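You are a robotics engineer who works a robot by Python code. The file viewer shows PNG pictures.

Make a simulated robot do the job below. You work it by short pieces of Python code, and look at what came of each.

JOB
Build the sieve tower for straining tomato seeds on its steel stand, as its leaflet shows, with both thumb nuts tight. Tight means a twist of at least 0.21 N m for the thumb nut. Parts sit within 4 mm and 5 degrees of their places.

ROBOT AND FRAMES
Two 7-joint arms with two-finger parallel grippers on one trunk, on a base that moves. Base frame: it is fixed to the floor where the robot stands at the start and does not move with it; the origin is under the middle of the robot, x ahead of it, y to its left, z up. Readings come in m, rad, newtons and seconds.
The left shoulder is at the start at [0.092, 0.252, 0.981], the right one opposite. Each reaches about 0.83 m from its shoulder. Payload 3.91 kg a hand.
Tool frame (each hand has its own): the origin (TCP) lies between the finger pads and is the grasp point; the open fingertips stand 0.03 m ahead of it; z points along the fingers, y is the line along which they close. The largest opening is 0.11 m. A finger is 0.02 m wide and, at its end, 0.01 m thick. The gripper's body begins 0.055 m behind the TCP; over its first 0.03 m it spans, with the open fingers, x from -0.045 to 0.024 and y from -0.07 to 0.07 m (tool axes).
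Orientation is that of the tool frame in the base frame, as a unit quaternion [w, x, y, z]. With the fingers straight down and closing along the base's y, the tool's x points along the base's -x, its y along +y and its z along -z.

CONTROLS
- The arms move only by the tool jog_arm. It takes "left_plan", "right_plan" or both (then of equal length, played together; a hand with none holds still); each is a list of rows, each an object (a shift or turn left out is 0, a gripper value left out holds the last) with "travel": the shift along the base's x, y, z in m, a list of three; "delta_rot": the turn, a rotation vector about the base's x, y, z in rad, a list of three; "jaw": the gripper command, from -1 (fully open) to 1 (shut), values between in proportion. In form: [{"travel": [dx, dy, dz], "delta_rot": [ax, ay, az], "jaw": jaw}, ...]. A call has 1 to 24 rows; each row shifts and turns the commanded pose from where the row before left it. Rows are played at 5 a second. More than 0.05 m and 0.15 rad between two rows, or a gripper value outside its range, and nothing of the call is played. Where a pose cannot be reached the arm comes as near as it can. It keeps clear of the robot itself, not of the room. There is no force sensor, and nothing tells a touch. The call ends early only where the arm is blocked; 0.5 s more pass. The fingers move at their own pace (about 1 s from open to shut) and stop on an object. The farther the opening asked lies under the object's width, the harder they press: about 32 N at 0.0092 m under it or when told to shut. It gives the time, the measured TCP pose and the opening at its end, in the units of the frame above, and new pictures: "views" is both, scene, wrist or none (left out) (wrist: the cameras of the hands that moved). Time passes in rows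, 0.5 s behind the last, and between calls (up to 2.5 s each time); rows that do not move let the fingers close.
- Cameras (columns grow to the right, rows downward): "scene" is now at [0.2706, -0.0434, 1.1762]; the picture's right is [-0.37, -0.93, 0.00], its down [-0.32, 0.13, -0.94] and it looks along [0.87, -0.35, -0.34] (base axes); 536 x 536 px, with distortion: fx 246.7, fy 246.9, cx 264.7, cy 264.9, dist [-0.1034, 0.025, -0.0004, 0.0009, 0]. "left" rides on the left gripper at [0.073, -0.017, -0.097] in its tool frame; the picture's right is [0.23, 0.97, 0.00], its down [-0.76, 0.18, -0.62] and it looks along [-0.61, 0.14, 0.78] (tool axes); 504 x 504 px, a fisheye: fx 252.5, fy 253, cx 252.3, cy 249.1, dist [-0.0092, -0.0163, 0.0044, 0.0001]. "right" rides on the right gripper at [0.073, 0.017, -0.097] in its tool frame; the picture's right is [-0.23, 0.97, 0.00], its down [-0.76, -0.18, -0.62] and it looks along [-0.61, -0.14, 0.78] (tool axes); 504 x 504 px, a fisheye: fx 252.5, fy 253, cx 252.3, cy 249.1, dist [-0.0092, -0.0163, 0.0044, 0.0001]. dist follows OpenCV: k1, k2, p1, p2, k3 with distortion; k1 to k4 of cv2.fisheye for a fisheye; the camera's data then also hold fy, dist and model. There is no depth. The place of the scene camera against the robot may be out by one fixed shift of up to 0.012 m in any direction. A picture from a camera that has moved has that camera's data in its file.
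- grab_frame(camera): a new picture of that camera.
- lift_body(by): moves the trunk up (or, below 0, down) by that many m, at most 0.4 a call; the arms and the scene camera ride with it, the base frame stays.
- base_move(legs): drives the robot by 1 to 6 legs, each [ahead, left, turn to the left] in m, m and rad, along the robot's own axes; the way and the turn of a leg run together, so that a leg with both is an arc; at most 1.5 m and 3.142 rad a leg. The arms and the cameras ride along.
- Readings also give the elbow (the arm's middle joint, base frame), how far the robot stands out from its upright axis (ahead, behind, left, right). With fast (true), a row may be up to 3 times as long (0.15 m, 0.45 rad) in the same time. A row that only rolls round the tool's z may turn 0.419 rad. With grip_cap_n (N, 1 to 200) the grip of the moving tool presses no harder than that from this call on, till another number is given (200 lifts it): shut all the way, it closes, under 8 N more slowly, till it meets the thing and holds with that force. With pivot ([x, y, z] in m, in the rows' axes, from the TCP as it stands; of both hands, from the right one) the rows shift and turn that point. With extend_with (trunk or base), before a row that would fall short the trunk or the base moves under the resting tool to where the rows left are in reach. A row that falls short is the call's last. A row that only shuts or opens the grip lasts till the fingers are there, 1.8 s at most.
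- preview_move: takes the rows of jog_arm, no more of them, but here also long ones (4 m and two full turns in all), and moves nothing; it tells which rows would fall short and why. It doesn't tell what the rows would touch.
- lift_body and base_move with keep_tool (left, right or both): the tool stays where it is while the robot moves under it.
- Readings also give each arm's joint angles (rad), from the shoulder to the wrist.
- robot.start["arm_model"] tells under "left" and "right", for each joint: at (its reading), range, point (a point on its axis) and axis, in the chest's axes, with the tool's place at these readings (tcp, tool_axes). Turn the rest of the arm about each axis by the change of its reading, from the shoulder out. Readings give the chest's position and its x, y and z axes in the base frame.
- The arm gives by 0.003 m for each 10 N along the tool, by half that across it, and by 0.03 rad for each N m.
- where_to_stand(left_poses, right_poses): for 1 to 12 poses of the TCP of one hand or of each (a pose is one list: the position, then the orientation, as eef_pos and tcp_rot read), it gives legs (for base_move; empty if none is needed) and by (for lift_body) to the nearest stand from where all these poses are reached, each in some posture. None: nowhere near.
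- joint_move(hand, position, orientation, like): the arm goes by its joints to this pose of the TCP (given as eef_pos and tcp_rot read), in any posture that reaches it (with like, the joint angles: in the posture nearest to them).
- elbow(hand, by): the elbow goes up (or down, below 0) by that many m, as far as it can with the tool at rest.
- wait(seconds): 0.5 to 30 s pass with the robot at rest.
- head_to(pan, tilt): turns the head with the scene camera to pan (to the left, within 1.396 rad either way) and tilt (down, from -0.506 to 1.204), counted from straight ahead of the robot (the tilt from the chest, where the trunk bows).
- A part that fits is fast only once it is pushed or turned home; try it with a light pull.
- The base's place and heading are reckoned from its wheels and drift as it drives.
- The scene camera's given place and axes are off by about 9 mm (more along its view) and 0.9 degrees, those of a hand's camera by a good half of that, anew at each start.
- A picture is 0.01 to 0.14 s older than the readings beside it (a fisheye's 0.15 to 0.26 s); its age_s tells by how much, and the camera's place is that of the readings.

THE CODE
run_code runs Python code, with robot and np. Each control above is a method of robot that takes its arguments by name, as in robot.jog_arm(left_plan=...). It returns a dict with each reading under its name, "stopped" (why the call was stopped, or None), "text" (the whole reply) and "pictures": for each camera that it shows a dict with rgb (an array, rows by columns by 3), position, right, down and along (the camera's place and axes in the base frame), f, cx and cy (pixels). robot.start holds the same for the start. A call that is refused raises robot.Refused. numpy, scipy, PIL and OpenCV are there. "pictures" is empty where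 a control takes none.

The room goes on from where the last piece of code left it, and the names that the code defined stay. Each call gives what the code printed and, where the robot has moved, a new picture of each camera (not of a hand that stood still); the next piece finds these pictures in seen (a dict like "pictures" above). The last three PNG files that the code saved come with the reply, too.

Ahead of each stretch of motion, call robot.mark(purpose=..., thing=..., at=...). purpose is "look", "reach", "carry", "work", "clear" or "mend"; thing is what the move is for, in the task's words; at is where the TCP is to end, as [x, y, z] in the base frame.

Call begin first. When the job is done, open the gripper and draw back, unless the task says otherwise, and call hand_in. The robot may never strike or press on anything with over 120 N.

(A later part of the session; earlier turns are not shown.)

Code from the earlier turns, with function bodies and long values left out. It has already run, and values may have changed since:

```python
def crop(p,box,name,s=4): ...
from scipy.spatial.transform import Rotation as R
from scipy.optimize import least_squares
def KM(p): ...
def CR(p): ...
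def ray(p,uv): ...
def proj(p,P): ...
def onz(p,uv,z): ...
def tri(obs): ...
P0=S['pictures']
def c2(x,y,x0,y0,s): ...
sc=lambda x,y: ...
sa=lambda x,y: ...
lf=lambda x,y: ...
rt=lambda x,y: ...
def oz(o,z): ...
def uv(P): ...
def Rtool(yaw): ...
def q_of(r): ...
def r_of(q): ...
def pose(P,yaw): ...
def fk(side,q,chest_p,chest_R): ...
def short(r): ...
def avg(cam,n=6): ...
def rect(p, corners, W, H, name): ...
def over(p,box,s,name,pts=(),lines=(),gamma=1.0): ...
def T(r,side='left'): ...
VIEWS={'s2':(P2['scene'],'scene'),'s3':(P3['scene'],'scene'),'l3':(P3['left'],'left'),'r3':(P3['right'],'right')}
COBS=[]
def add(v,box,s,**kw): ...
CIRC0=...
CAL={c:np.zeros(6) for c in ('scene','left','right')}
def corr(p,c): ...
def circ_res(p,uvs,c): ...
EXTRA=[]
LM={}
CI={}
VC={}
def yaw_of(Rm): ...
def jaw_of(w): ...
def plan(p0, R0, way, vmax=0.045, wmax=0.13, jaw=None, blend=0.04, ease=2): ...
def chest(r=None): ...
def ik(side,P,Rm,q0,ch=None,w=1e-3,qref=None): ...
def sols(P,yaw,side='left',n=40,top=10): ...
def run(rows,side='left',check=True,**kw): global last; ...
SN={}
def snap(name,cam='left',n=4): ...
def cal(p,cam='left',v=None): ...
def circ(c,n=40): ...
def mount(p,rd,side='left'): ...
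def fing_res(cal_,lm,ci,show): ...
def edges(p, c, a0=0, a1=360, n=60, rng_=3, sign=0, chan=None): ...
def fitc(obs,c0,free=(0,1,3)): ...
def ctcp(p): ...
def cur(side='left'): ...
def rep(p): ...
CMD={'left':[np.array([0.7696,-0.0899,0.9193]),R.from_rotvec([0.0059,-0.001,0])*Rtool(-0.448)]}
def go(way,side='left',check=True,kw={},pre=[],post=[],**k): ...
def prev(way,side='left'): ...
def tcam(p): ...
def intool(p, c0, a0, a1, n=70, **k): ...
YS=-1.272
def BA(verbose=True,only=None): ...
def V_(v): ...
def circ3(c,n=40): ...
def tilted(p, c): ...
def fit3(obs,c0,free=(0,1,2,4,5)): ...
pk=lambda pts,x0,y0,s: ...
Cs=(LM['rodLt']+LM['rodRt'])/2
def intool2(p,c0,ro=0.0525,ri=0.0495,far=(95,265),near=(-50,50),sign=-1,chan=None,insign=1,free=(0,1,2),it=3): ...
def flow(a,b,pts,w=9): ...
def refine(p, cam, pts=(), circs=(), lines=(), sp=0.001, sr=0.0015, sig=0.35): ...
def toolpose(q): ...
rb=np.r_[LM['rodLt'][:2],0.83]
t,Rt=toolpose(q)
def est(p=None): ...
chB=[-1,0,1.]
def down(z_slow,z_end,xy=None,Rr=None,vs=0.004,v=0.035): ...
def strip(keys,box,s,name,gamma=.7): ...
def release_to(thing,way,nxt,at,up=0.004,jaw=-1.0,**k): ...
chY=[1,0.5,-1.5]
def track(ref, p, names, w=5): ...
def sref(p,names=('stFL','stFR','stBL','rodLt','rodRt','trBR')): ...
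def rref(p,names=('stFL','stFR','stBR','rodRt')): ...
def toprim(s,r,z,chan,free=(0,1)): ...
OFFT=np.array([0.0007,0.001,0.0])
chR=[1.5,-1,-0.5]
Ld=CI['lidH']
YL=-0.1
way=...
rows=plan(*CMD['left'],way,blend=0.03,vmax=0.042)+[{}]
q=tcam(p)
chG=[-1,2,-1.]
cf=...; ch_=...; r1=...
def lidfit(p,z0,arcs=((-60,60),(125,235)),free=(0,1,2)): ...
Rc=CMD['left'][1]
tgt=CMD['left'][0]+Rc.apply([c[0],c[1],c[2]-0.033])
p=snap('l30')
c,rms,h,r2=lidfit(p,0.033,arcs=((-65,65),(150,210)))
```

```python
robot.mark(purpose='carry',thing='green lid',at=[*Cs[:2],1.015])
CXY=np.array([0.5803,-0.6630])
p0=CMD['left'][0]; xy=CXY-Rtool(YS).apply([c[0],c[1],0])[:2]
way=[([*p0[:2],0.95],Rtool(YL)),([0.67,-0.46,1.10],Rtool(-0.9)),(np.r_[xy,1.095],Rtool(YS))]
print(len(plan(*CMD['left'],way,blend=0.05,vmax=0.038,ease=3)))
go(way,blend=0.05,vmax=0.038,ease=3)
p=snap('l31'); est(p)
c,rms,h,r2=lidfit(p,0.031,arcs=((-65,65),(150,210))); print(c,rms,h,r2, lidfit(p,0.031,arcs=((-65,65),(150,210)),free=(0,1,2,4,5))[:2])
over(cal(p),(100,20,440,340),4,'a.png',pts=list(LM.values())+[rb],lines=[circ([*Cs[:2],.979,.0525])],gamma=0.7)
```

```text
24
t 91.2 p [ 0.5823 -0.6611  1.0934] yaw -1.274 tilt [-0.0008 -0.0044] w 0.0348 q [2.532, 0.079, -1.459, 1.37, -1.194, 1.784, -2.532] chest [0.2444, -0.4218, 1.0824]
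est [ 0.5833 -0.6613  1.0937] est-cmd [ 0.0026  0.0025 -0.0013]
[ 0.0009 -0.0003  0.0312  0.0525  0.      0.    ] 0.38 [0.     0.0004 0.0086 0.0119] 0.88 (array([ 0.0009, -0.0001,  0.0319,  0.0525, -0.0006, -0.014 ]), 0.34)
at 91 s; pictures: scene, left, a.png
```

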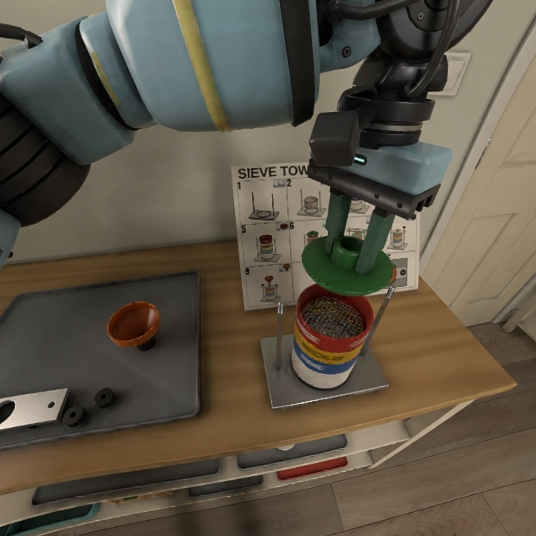

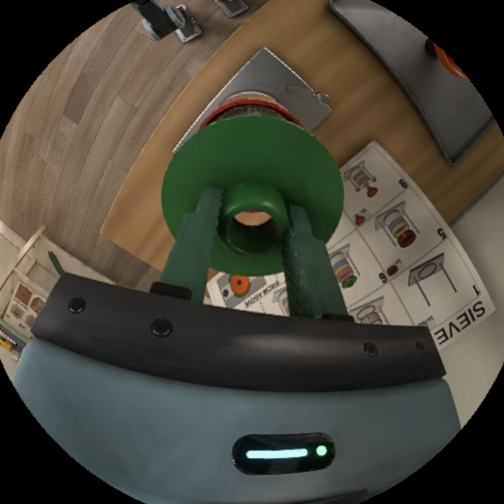

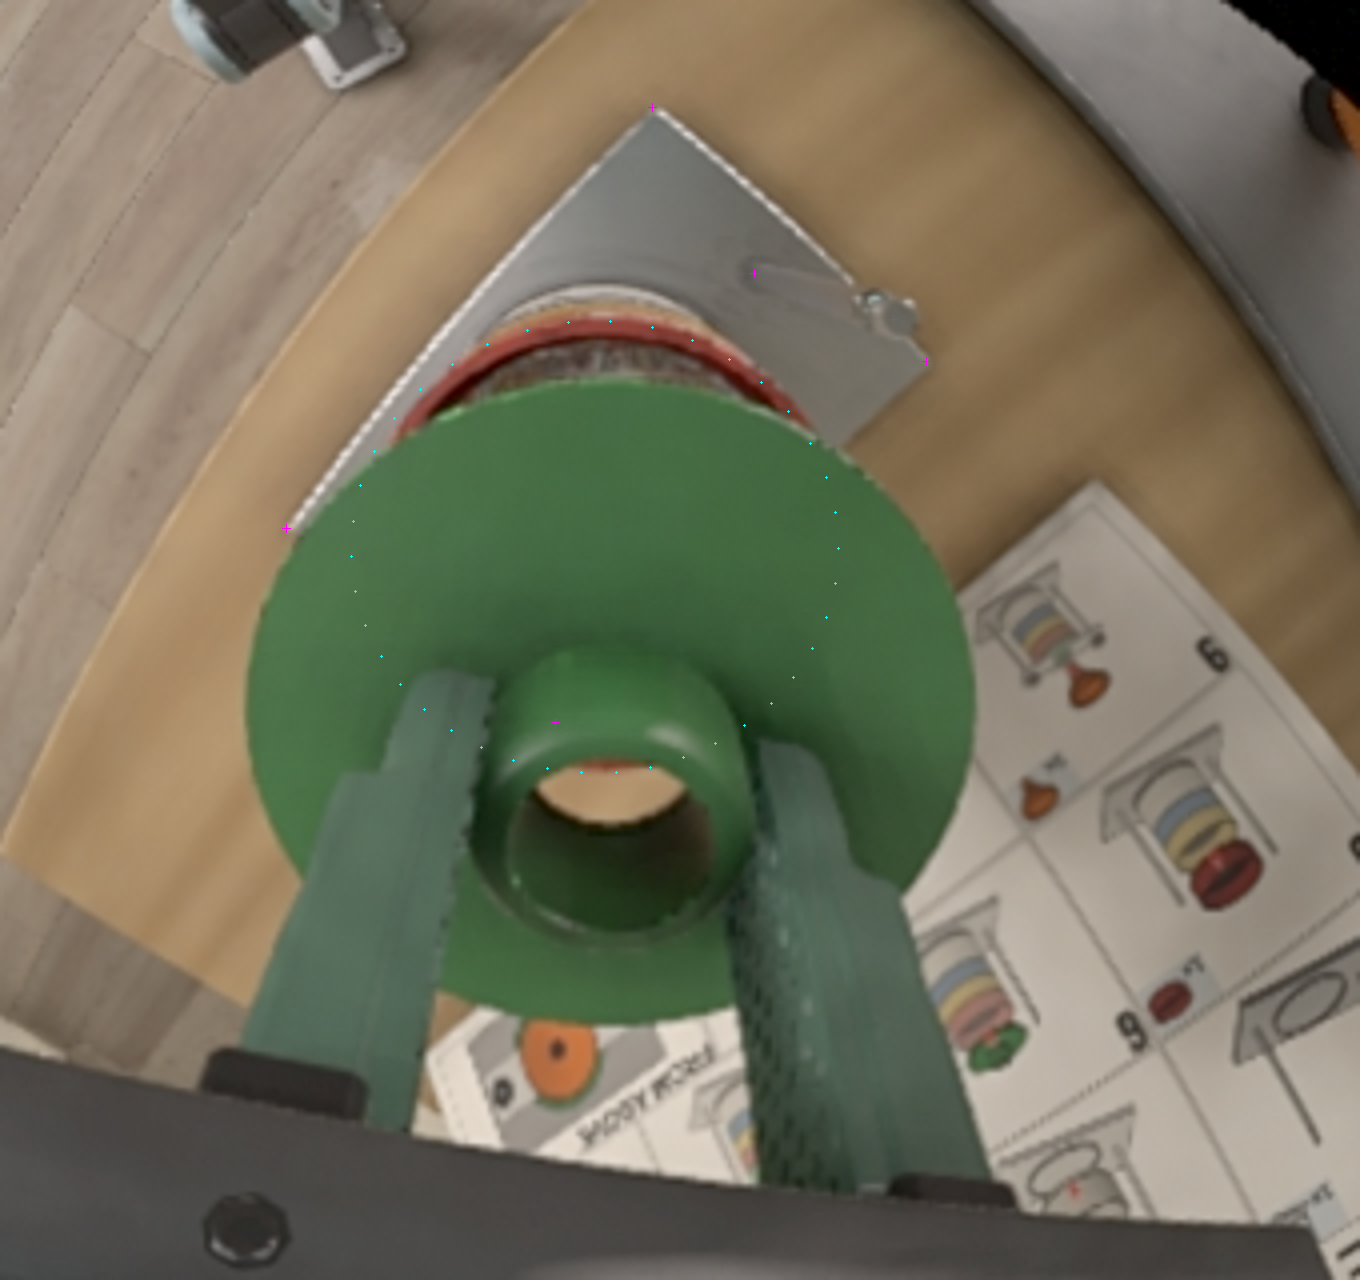

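```python
q=tcam(SN['l31']); zr=1.0937-0.9793
cr=np.array([0.,0,zr,0.0495])
for i in range(3):
    e1=edges(q,cr,-40,40,40,sign=1,chan=chR,rng_=3); e2=edges(q,np.r_[cr[:3],0.0525],172,185,8,sign=-1,chan=chR)
    e3=np.vstack([edges(q,np.r_[cr[:3],0.0525],a,b,8,sign=-1,chan=chR) for a,b in((-62,-48),(35,48))])
    s_=least_squares(lambda x:np.r_[circ_res(q,e1,np.r_[x,zr,.0495]),circ_res(q,e2,np.r_[x,zr,.0525]),circ_res(q,e3,np.r_[x,zr,.0525])],cr[:2],loss='soft_l1',f_scale=.4,x_scale=1e-3); cr[:2]=s_.x
print(cr,s_.fun.round(1))
t,Rt=toolpose(cal(SN['l31'])); print(t,Rt.as_matrix()[:,2], t+Rt.apply(cr[:3]))
over(q,(180,80,330,230),8,'a.png',lines=[circ(cr,60),circ(np.r_[cr[:3],.0525],60)],gamma=0.7)
qs=sref(SN['s29'],names=('stFL','stFR','stBL','rodLt','rodRt')); qr=cal(snap('r31','right'),'right')
c_=np.array([*Cs[:2],0.978,.0525])
for i in range(3): c_,rms=fitc([(qs,edges(qs,c_,-130,60,50,sign=-1,chan=chR))],c_,free=(0,1,2))
print(c_,rms)
```

```text
Traceback (most recent call last):
  File "code50", line 7, in <module>
    s_=least_squares(lambda x:np.r_[circ_res(q,e1,np.r_[x,zr,.0495]),circ_res(q,e2,np.r_[x,zr,.0525]),circ_res(q,e3,np.r_[x,zr,.0525])],cr[:2],loss='soft_l1',f_scale=.4,x_scale=1e-3); cr[:2]=s_.x
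  File "code50", line 7, in <lambda>
    s_=least_squares(lambda x:np.r_[circ_res(q,e1,np.r_[x,zr,.0495]),circ_res(q,e2,np.r_[x,zr,.0525]),circ_res(q,e3,np.r_[x,zr,.0525])],cr[:2],loss='soft_l1',f_scale=.4,x_scale=1e-3); cr[:2]=s_.x
                                                                     ~~~~~~~~^^^^^^^^^^^^^^^^^^^^^^^^
  File "code13", line 35, in circ_res
    e=uvs-a; return e[:,0]*b[:,1]-e[:,1]*b[:,0]
      ~~~^~
ValueError: operands could not be broadcast together with shapes (0,) (0,2)
at 91 s; pictures: none, as the robot has not moved
```

```python
cr=np.array([0.,0,zr,0.0495])
for i in range(3):
    e1=edges(q,cr,-40,40,40,sign=1,chan=chR,rng_=3)
    e3=np.vstack([edges(q,np.r_[cr[:3],0.0525],a,b,8,sign=-1,chan=chR).reshape(-1,2) for a,b in((-62,-48),(35,48))])
    s_=least_squares(lambda x:np.r_[circ_res(q,e1,np.r_[x,zr,.0495]),circ_res(q,e3,np.r_[x,zr,.0525])],cr[:2],loss='soft_l1',f_scale=.4,x_scale=1e-3); cr[:2]=s_.x
print(cr,s_.fun.round(1))
t,Rt=toolpose(cal(SN['l31'])); print(t,Rt.as_matrix()[:,2], t+Rt.apply(cr[:3]))
over(q,(180,80,330,230),8,'a.png',lines=[circ(cr,60),circ(np.r_[cr[:3],.0525],60)],gamma=0.7)
qs=sref(SN['s29'],names=('stFL','stFR','stBL','rodLt','rodRt'))
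c_=np.array([*Cs[:2],0.978,.0525])
for i in range(3): c_,rms=fitc([(qs,edges(qs,c_,-130,60,50,sign=-1,chan=chR))],c_,free=(0,1,2))
print(c_,rms)
```

```text
[ 0.0009 -0.0012  0.1144  0.0495] [-0.1  0.   0.1  0.2  0.2  0.1  0.   0.3  0.5  0.3  0.1  0.   0.2  0.   0.  -0.1 -0.3 -0.4 -0.5 -0.6 -0.5 -0.1  0.  -0.3  0.   0.2  0.3  0.2 -0.1
  0.  -0.1 -0.3 -0.3 -0.7 -0.9 -0.8 -0.4 -0.   0.3  0.9 -0.2 -0.2 -0.2 -0.3 -0.1  0.1  0.2  0.4  0.4  0.6  0.8  1.4]
[ 0.5838 -0.6617  1.0943] [ 0.0058  0.0013 -1.    ] [ 0.583  -0.6611  0.9799]
refine [-0.0009 -0.0001 -0.0002  0.0008 -0.0001 -0.001 ] rms 0.3255
[ 0.5805 -0.6597  0.9796  0.0525] 0.21
at 91 s; pictures: a.png
```

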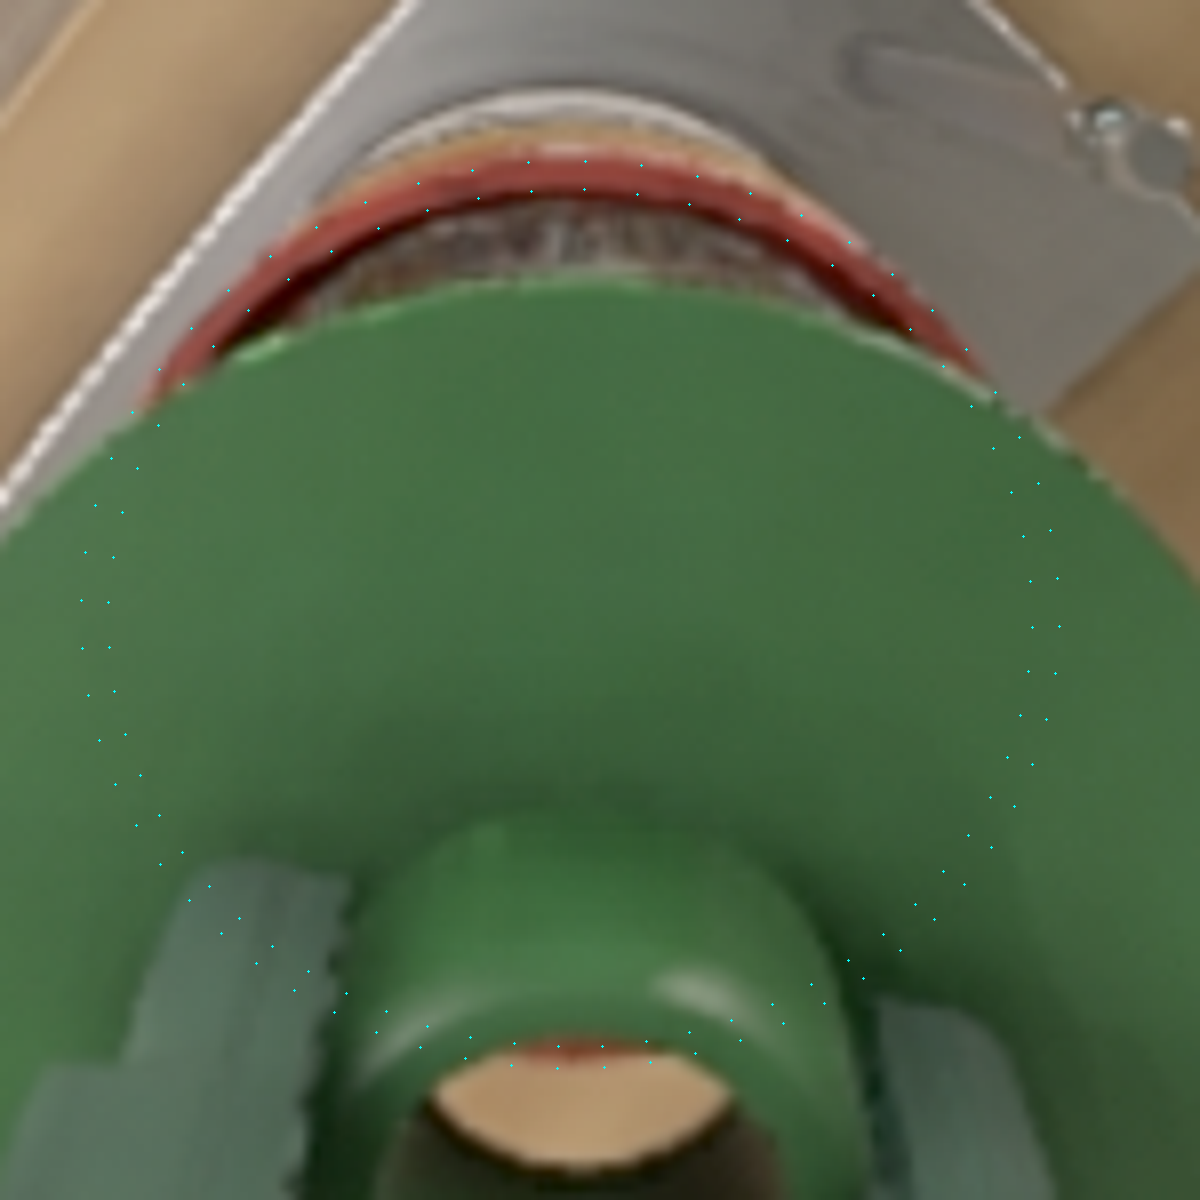

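```python
zs=0.9833+0.0315
down(zs+0.014,zs-0.003,CMD['left'][0][:2]+[0.0002,0.0004])
p=snap('l32'); est(p); s=snap('s32','scene'); print('seat expected',zs)
print(lidfit(p,0.031,arcs=((-50,50),(150,210)),free=(0,1,2,4,5))[:2])
over(cal(s,'scene'),(255,250,405,415),8,'b.png',gamma=0.7)
over(cal(snap('r32','right'),'right'),(355,135,495,255),8,'c.png',gamma=0.7)
```

```text
t 93.2 p [ 0.5817 -0.6614  1.0137] yaw -1.274 tilt [ 0.0004 -0.0028] w 0.0348 q [2.419, 0.113, -1.541, 1.508, -1.281, 1.651, -2.477] chest [0.2443, -0.4217, 1.0823]
est [ 0.5825 -0.6616  1.0138] est-cmd [0.0016 0.0018 0.002 ]
seat expected 1.0148
(array([ 0.0008, -0.0001,  0.0322,  0.0525,  0.0016, -0.017 ]), 0.29)
at 93 s; pictures: scene, left, b.png, c.png
```

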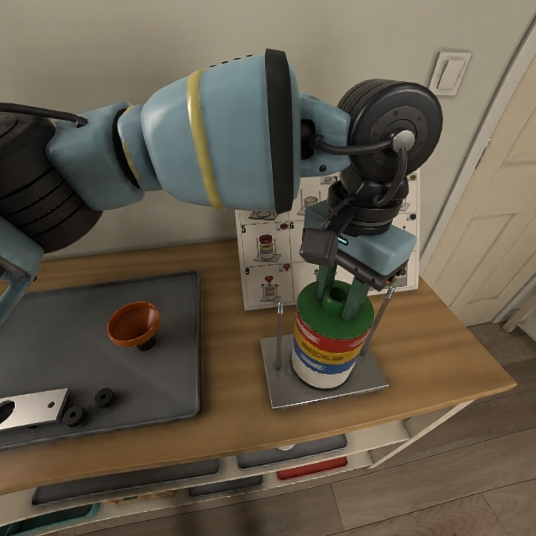

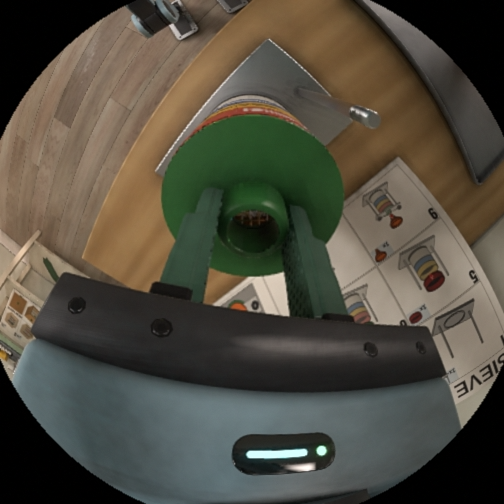

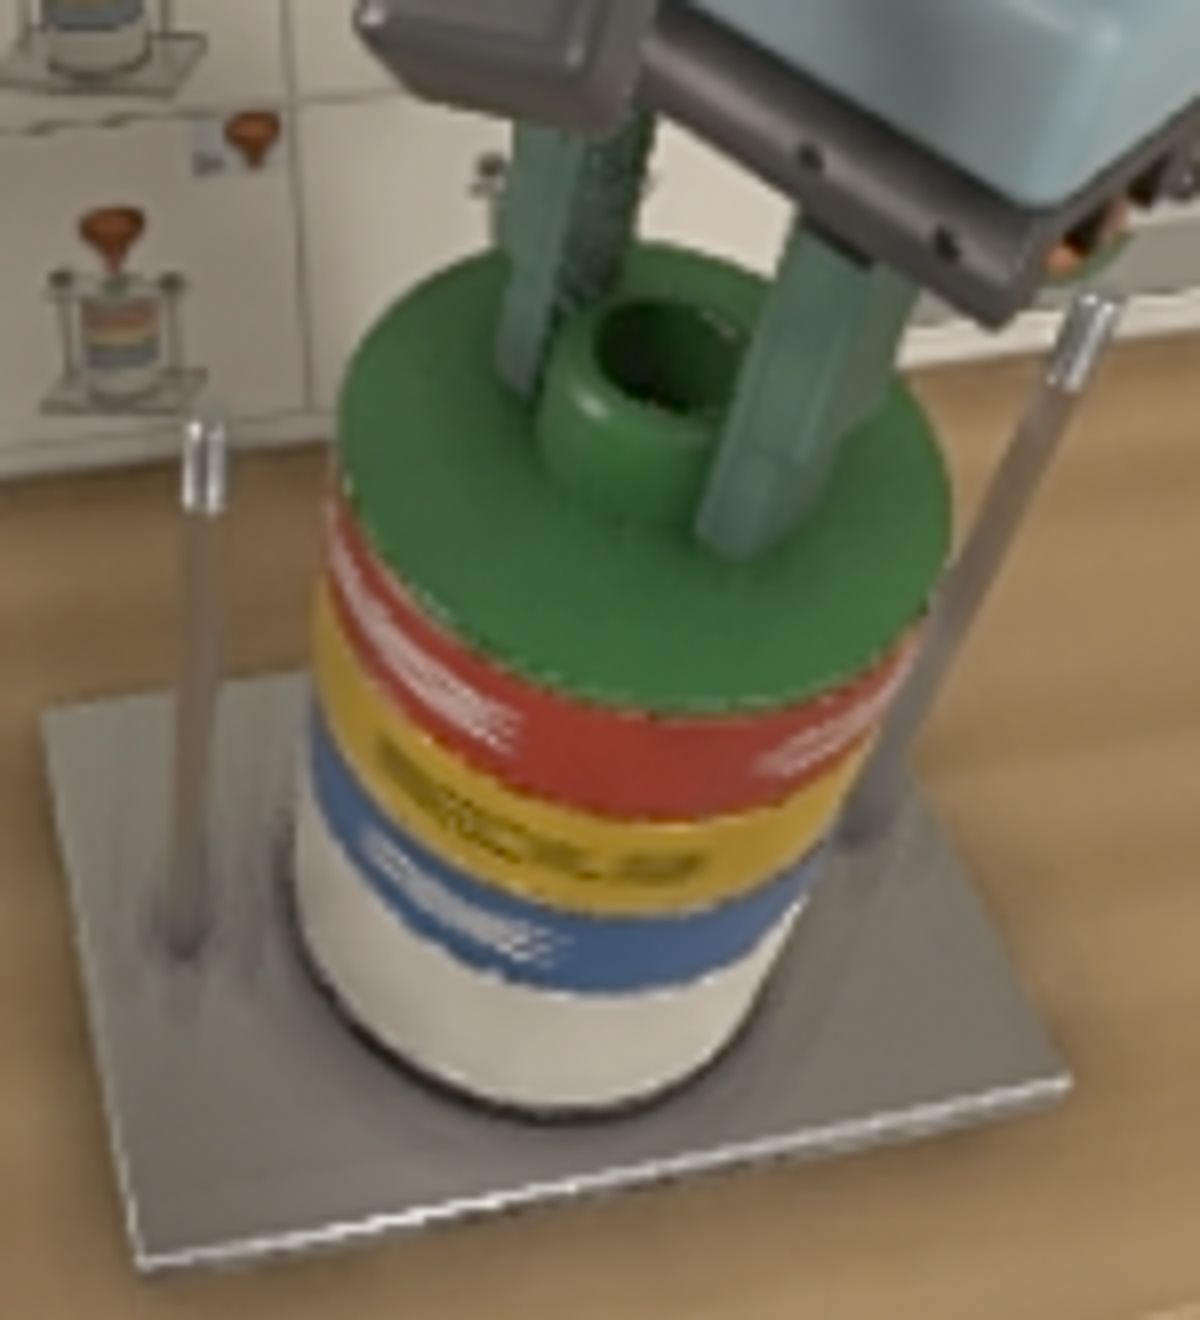

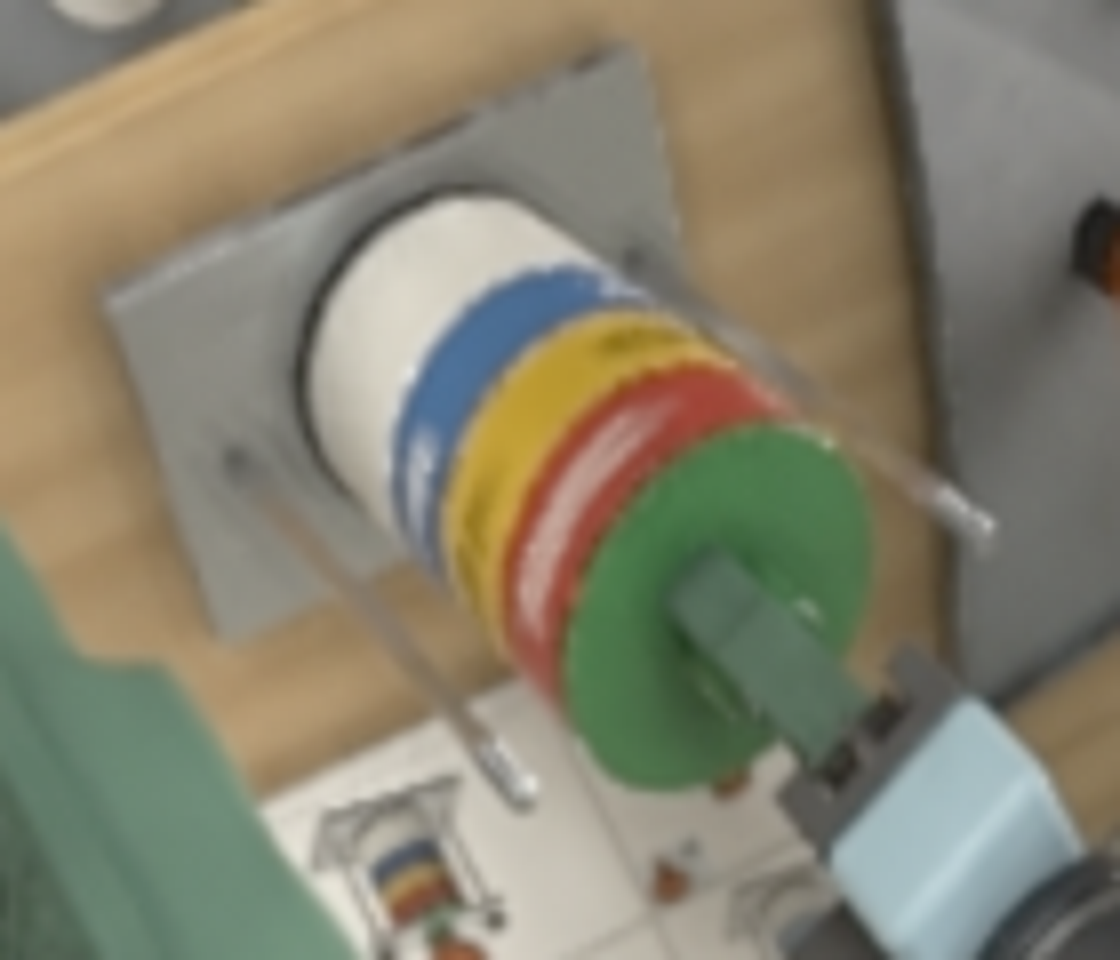

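```python
bc=CI['barC']
print('lower edge',fitc([(V_('l25'),pk([(262,150),(266,190),(255,225),(232,100),(190,55)],330,0,4)),(V_('l7'),pk([(296,165),(305,130),(297,200),(325,95)],0,0,3))],np.r_[bc[:2],0.836,0.0192],free=(2,)))
for v,k in(('l25','barR'),('l7','barL'),('l5','barL')):
    q=V_(v); c_=np.r_[LM[k][:2],0.8425,0.005]
    for i in range(3): c_,rms=fitc([(q,edges(q,c_,0,360,30,sign=1,rng_=3))],c_,free=(0,1,3))
    print(v,k,c_,rms)
ax_=(LM['barL']-LM['barR']); ax_[2]=0; ax_/=np.linalg.norm(ax_); nn_=np.array([ax_[1],-ax_[0],0]); BC=(LM['barL']+LM['barR'])/2
for k in('barFR','barBR','barFL','barBL'): print(k,(LM[k]-BC)@ax_,(LM[k]-BC)@nn_)
tr=onz(V_('l4'),pk([(600,12),(720,10),(850,18)],0,0,3),0.8337); print('tray rim',(tr-BC)@ax_,(tr-BC)@nn_)
YBar=np.arctan2(ax_[1],ax_[0]); rd=LM['rodLt']-LM['rodRt']; YRod=np.arctan2(rd[1],rd[0]); print(YBar,YRod,np.linalg.norm(rd),np.linalg.norm(LM['barL']-LM['barR']))
way=[([*CMD['left'][0][:2],1.08],Rtool(YS)),([0.63,-0.47,1.065],Rtool(-0.4)),([*BC[:2],0.95],Rtool(YBar)),(np.r_[BC[:2],0.895],Rtool(YBar))]
prev(way+[(np.r_[BC[:2],0.864],Rtool(YBar)),(np.r_[BC[:2],0.96],Rtool(YBar)),([0.62,-0.42,1.09],Rtool(YBar)),([*Cs[:2],1.09],Rtool(YRod)),([*Cs[:2],1.015],Rtool(YRod))])
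print(len(plan(*CMD['left'],way,blend=0.03,vmax=0.045,wmax=0.148)))
over(SN['s29'],(0,375,140,440),10,'a.png',gamma=0.6); over(P0['scene'],(180,335,330,385),10,'b.png',gamma=0.6)
```

```text
lower edge (array([ 0.6599, -0.1375,  0.8359,  0.0192]), 0.74)
l25 barR [ 0.6486 -0.2149  0.8425  0.0045] 0.48
l7 barL [ 0.6728 -0.0602  0.8425  0.0044] 0.98
l5 barL [ 0.6725 -0.0601  0.8425  0.0047] 0.73
barFR -0.09541180396915905 -0.02460543158865655
barBR -0.09517421291921882 0.02563748210524916
barFL 0.09622528376297973 -0.024841051014084584
barBL 0.09554633765436726 0.025070679269918295
tray rim [0.0037 0.0393 0.0773] [-0.0486 -0.0473 -0.0468]
1.415799768155622 1.3764065534184808 0.15680176310814603 0.15690887746160545
every row is in reach
23
at 93 s; pictures: scene, a.png, b.png
```

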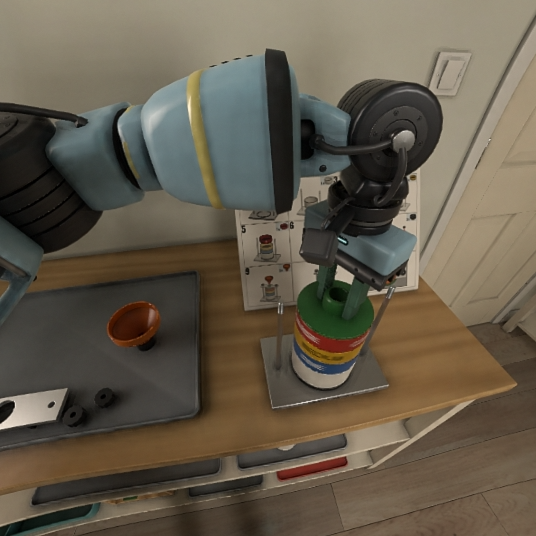

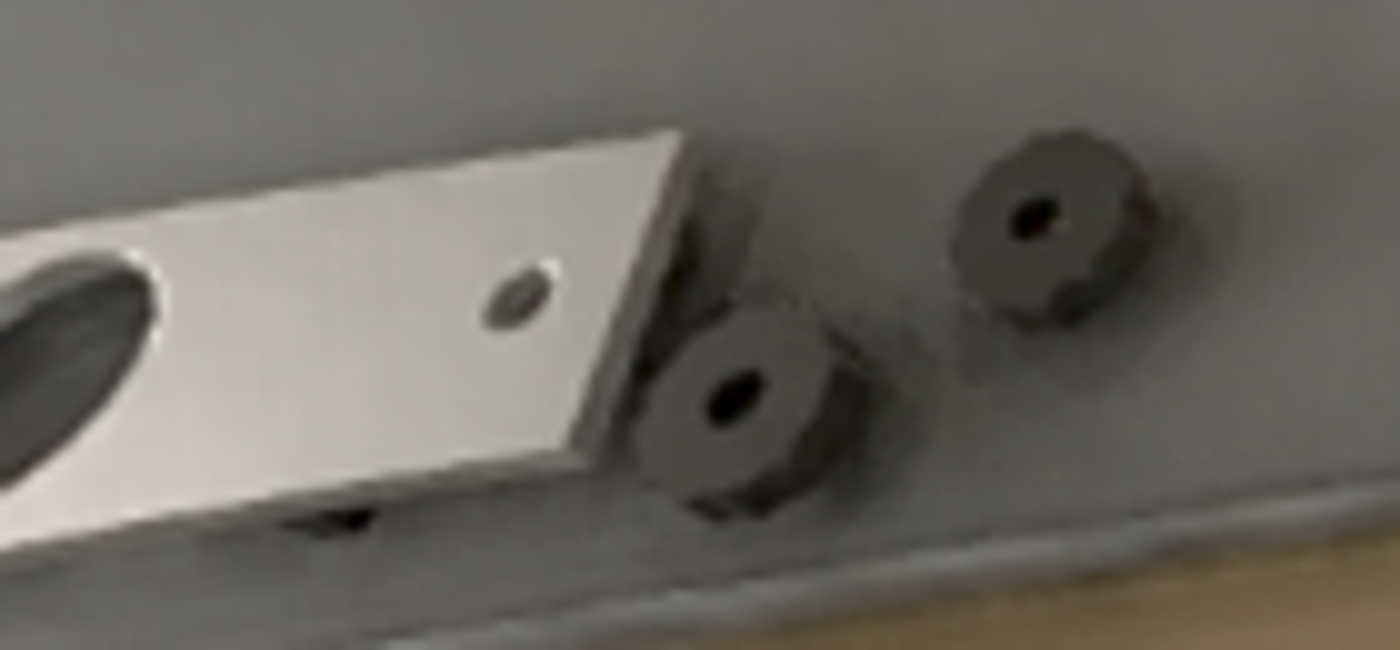

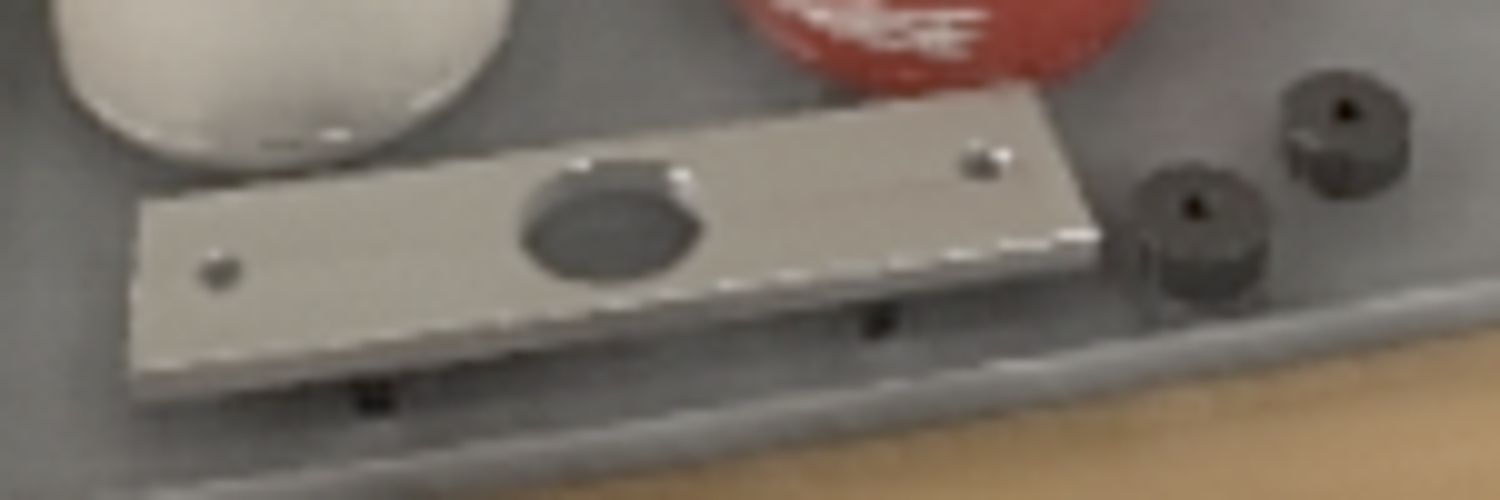

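```python
robot.mark(purpose='clear',thing='green lid',at=[*Cs[:2],1.08])
go([(CMD['left'][0]+[0,0,0.002],CMD['left'][1])],jaw=jaw_of(0.06),post=[{}])
robot.mark(purpose='reach',thing='clamp bar',at=[*BC[:2],0.864])
way=[([*CMD['left'][0][:2],1.08],Rtool(YS+0.15)),([0.63,-0.47,1.065],Rtool(-0.35)),([*BC[:2],0.95],Rtool(YBar-0.1)),(np.r_[BC[:2],0.89]-OFFT,Rtool(YBar))]
print(len(plan(*CMD['left'],way,blend=0.03,vmax=0.045,wmax=0.148)))
go(way,blend=0.03,vmax=0.045,wmax=0.148,post=[{}])
p=snap('l33'); est(p); rep(p); s=snap('s33','scene')
over(cal(p),(60,0,440,340),4,'a.png',pts=list(LM.values()),lines=[circ(CI['barC'])],gamma=0.7)
over(cal(s,'scene'),(255,250,405,415),7,'b.png',pts=list(LM.values()),lines=[circ([*Cs[:2],.9825,.0525]),circ([*Cs[:2],1.005,.0122],20)],gamma=0.7)
```

```text
t 93.7 p [ 0.5814 -0.6618  1.0135] yaw -1.274 tilt [0. 0.] w 0.0598 q [2.419, 0.113, -1.539, 1.508, -1.281, 1.651, -2.477] chest [0.2442, -0.422, 1.0822]
22
t 98.7 p [ 0.6595 -0.1366  0.8922] yaw 1.418 tilt [-0.0013  0.0015] w 0.0595 q [2.407, 1.927, -1.763, 2.41, -1.578, 1.696, -0.705] chest [0.2437, -0.4221, 1.0853]
est [ 0.6598 -0.136   0.8922] est-cmd [0.0006 0.0026 0.0022]
cam tcp [ 0.6595 -0.1348  0.8918] yaw 1.4170 tilt [-0.0015  0.0043] | reading-cam [-0.     -0.0018  0.0004] [ 0.0002 -0.0028  0.0009]
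at 99 s; pictures: scene, left, a.png, b.png
```

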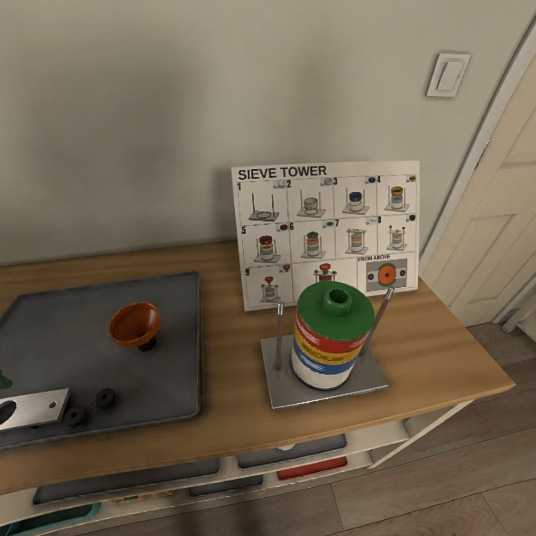

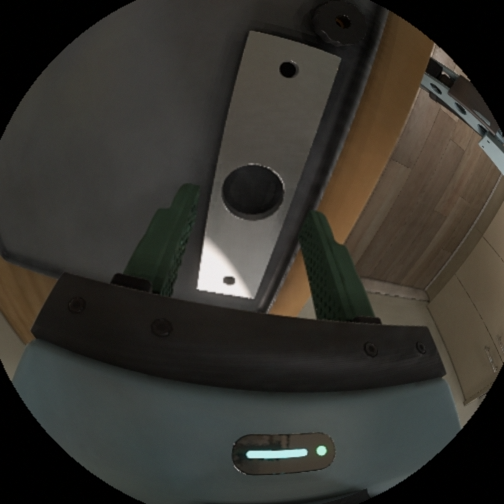

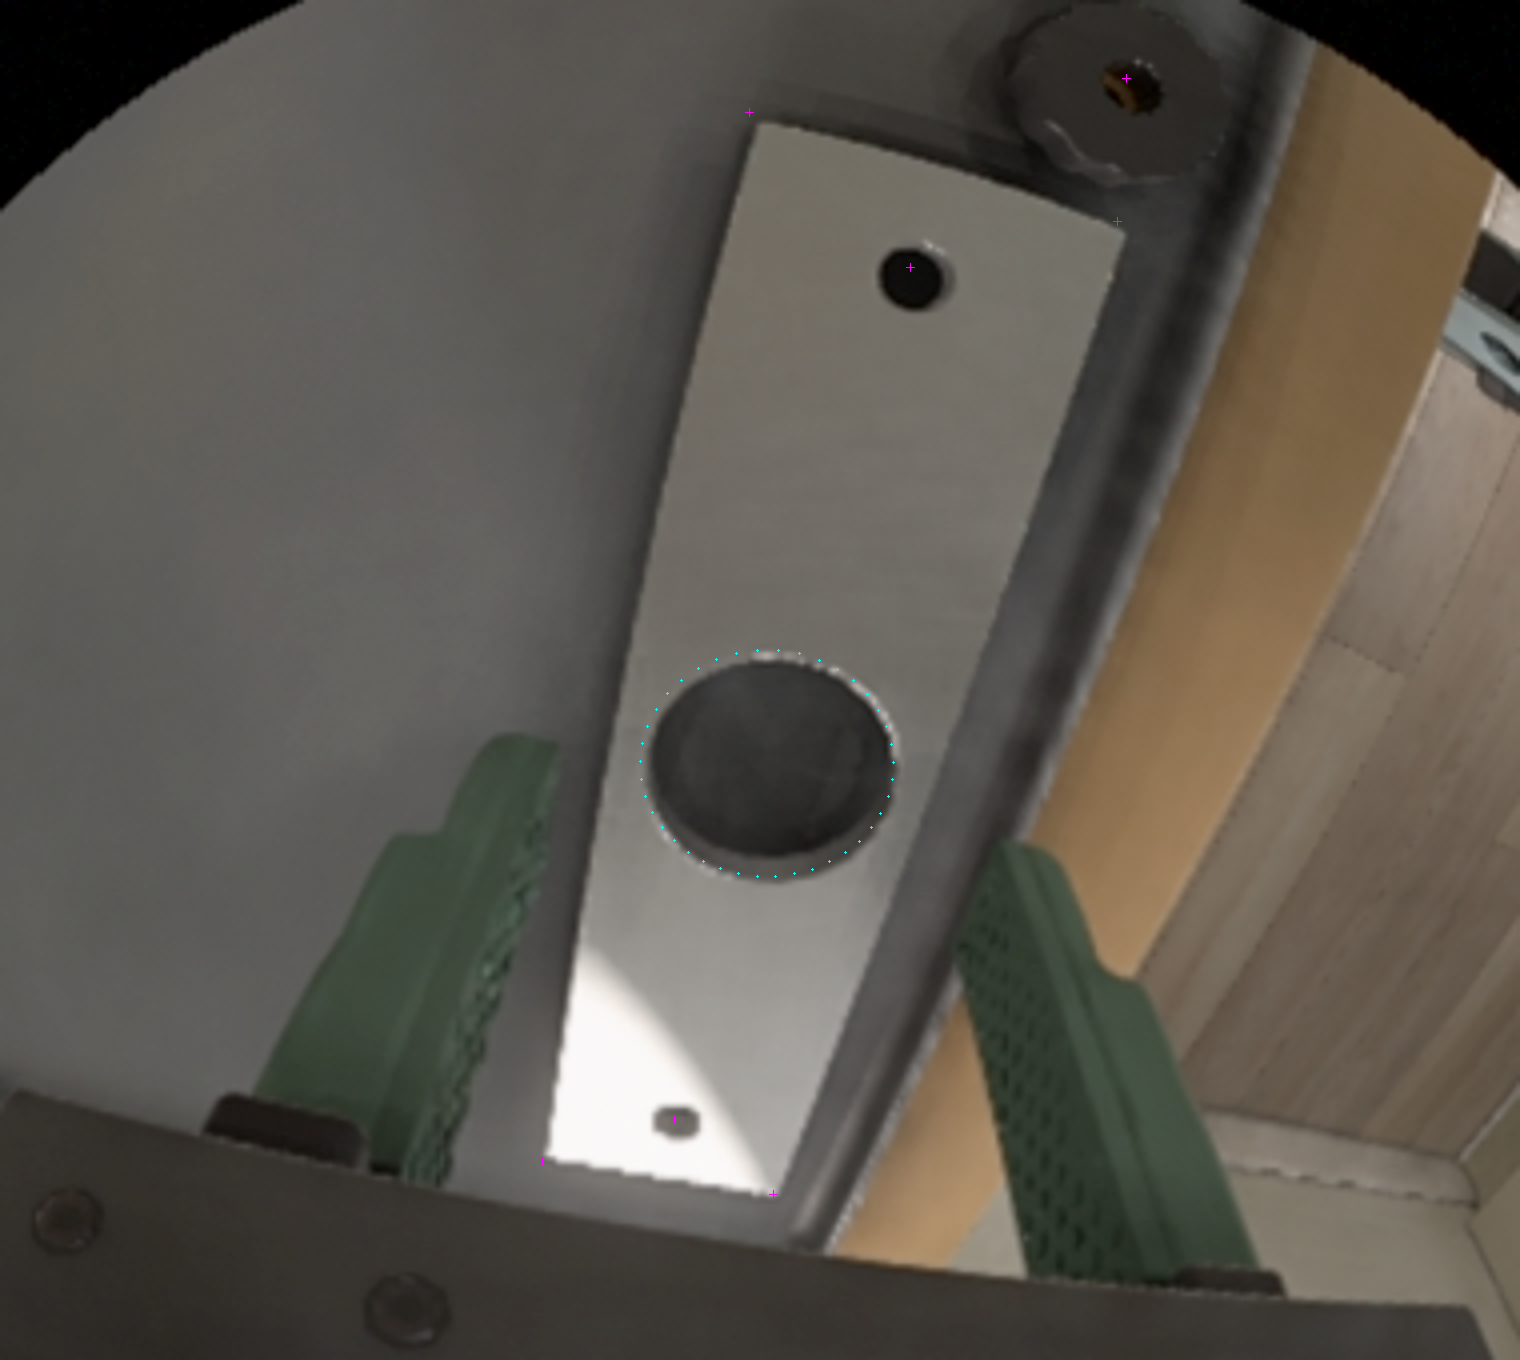

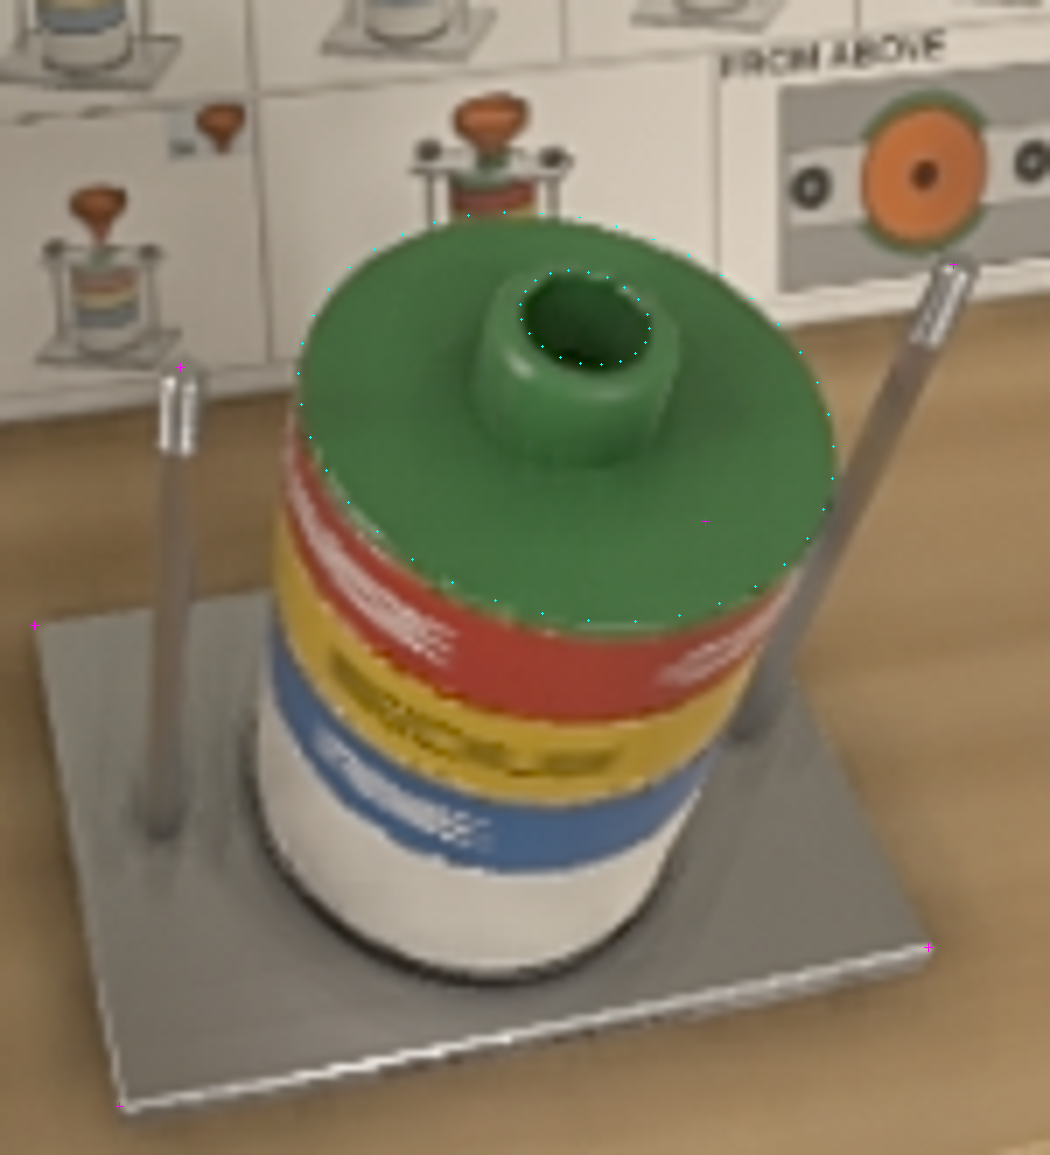

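```python
VIEWS['l33']=(SN['l33'],'left')
add('l33',(60,0),4,barBR=(758,121),barFR=(1127,233),barR=(917,277),barL=(676,1122),barBL=(546,1159),barFL=(775,1196),nutB=(1133,87),
    barC=[(646,760),(680,685),(770,654),(860,688),(899,765),(865,842),(772,881),(682,845)])
EXTRA.append(lambda cal,lm,ci,show:np.array([lm['barR'][2]-lm['barBL'][2],lm['barR'][2]-lm['barFL'][2]])/0.0004)
BA(False)
for k in('barL','barR','nutA','nutB','rodLt','rodRt'): print(k,LM[k])
print(CAL['left'],VC['l33'],CI['fing'])
HL=np.linalg.norm(LM['barL']-LM['barR'])/2; print(HL)
def barfit(p,pts,z0,free6=True):
    q=tcam(p); M={'BR':(.0955,-.025),'FR':(.0955,.025),'R':(HL,0),'L':(-HL,0),'BL':(-.0955,-.025),'FL':(-.0955,.025)}
    X=np.array([[*M[k],0] for k in pts]); U_=np.array(list(pts.values()))
    def f(x): return np.r_[(proj(q,x[:3]+R.from_rotvec(x[3:]).apply(X))-U_).ravel(),x[3:5]/(0.05 if free6 else 1e-4)]
    s=least_squares(f,[0,0,z0,0,0,0],x_scale=1e-3); return s.x,s.fun[:-2].round(1)
g=lambda x,y:c2(x,y,60,0,4)
bx,res=barfit(SN['l33'],dict(BR=g(758,121),FR=g(1127,233),R=g(917,277),L=g(676,1122),BL=g(546,1159),FL=g(775,1196)),0.05); print(bx,res)
print(fitc([(tcam(SN['l33']),pk([(700,838),(770,858),(840,838)],60,0,4))],[bx[0],bx[1],bx[2]+.007,.0195],free=(2,)))
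```

```text
barL [ 0.6716 -0.06    0.8434]
barR [ 0.6472 -0.2149  0.8434]
nutA [ 0.6367 -0.2962  0.8417]
nutB [ 0.6209 -0.2516  0.8416]
rodLt [ 0.5961 -0.5853  1.0063]
rodRt [ 0.5659 -0.739   1.0061]
[-0.0008 -0.0002  0.0058 -0.0049  0.0098 -0.0066] [-0.0002 -0.0002 -0.0003 -0.      0.001  -0.0015] [0.0097 0.0011 0.0296 0.    ]
0.07840939311698569
[ 0.0018 -0.0005  0.048   0.0078  0.0046  0.0031] [ 0.4 -0.3 -0.1 -0.1 -0.3  0.3 -0.   0.5  0.  -0.4  0.2 -0.1]
(array([ 0.0018, -0.0005,  0.0566,  0.0195]), 0.06)
at 99 s; pictures: none, as the robot has not moved
```

```python
Rc=CMD['left'][1]; tgt=CMD['left'][0]+Rc.apply([bx[0],bx[1],bx[2]-0.0206]); print(tgt)
go([(tgt,Rc*R.from_rotvec([0,0,bx[5]]))],vmax=0.012,post=[{}])
run([{'jaw':1.0}]); p=snap('l34'); est(p); rep(p)
over(p,(160,0,390,330),4.5,'a.png',gamma=0.7)
```

```text
[ 0.6595 -0.1404  0.8626]
t 100.0 p [ 0.6613 -0.1373  0.864 ] yaw 1.418 tilt [-0.0011  0.0043] w 0.0595 q [2.358, 1.923, -1.819, 2.409, -1.642, 1.614, -0.703] chest [0.2445, -0.4223, 1.081]
t 101.0 p [ 0.661  -0.1373  0.8641] yaw 1.418 tilt [-0.0015 -0.0013] w 0.0496 q [2.356, 1.925, -1.817, 2.412, -1.646, 1.613, -0.703] chest [0.2445, -0.4223, 1.081]
est [ 0.6606 -0.138   0.8636] est-cmd [0.0011 0.0025 0.0009]
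cam tcp [ 0.6599 -0.1383  0.8633] yaw 1.4173 tilt [-0.0019  0.0015] | reading-cam [0.0011 0.001  0.0008] [ 0.0004 -0.0028  0.0006]
at 101 s; pictures: scene, left, a.png
```

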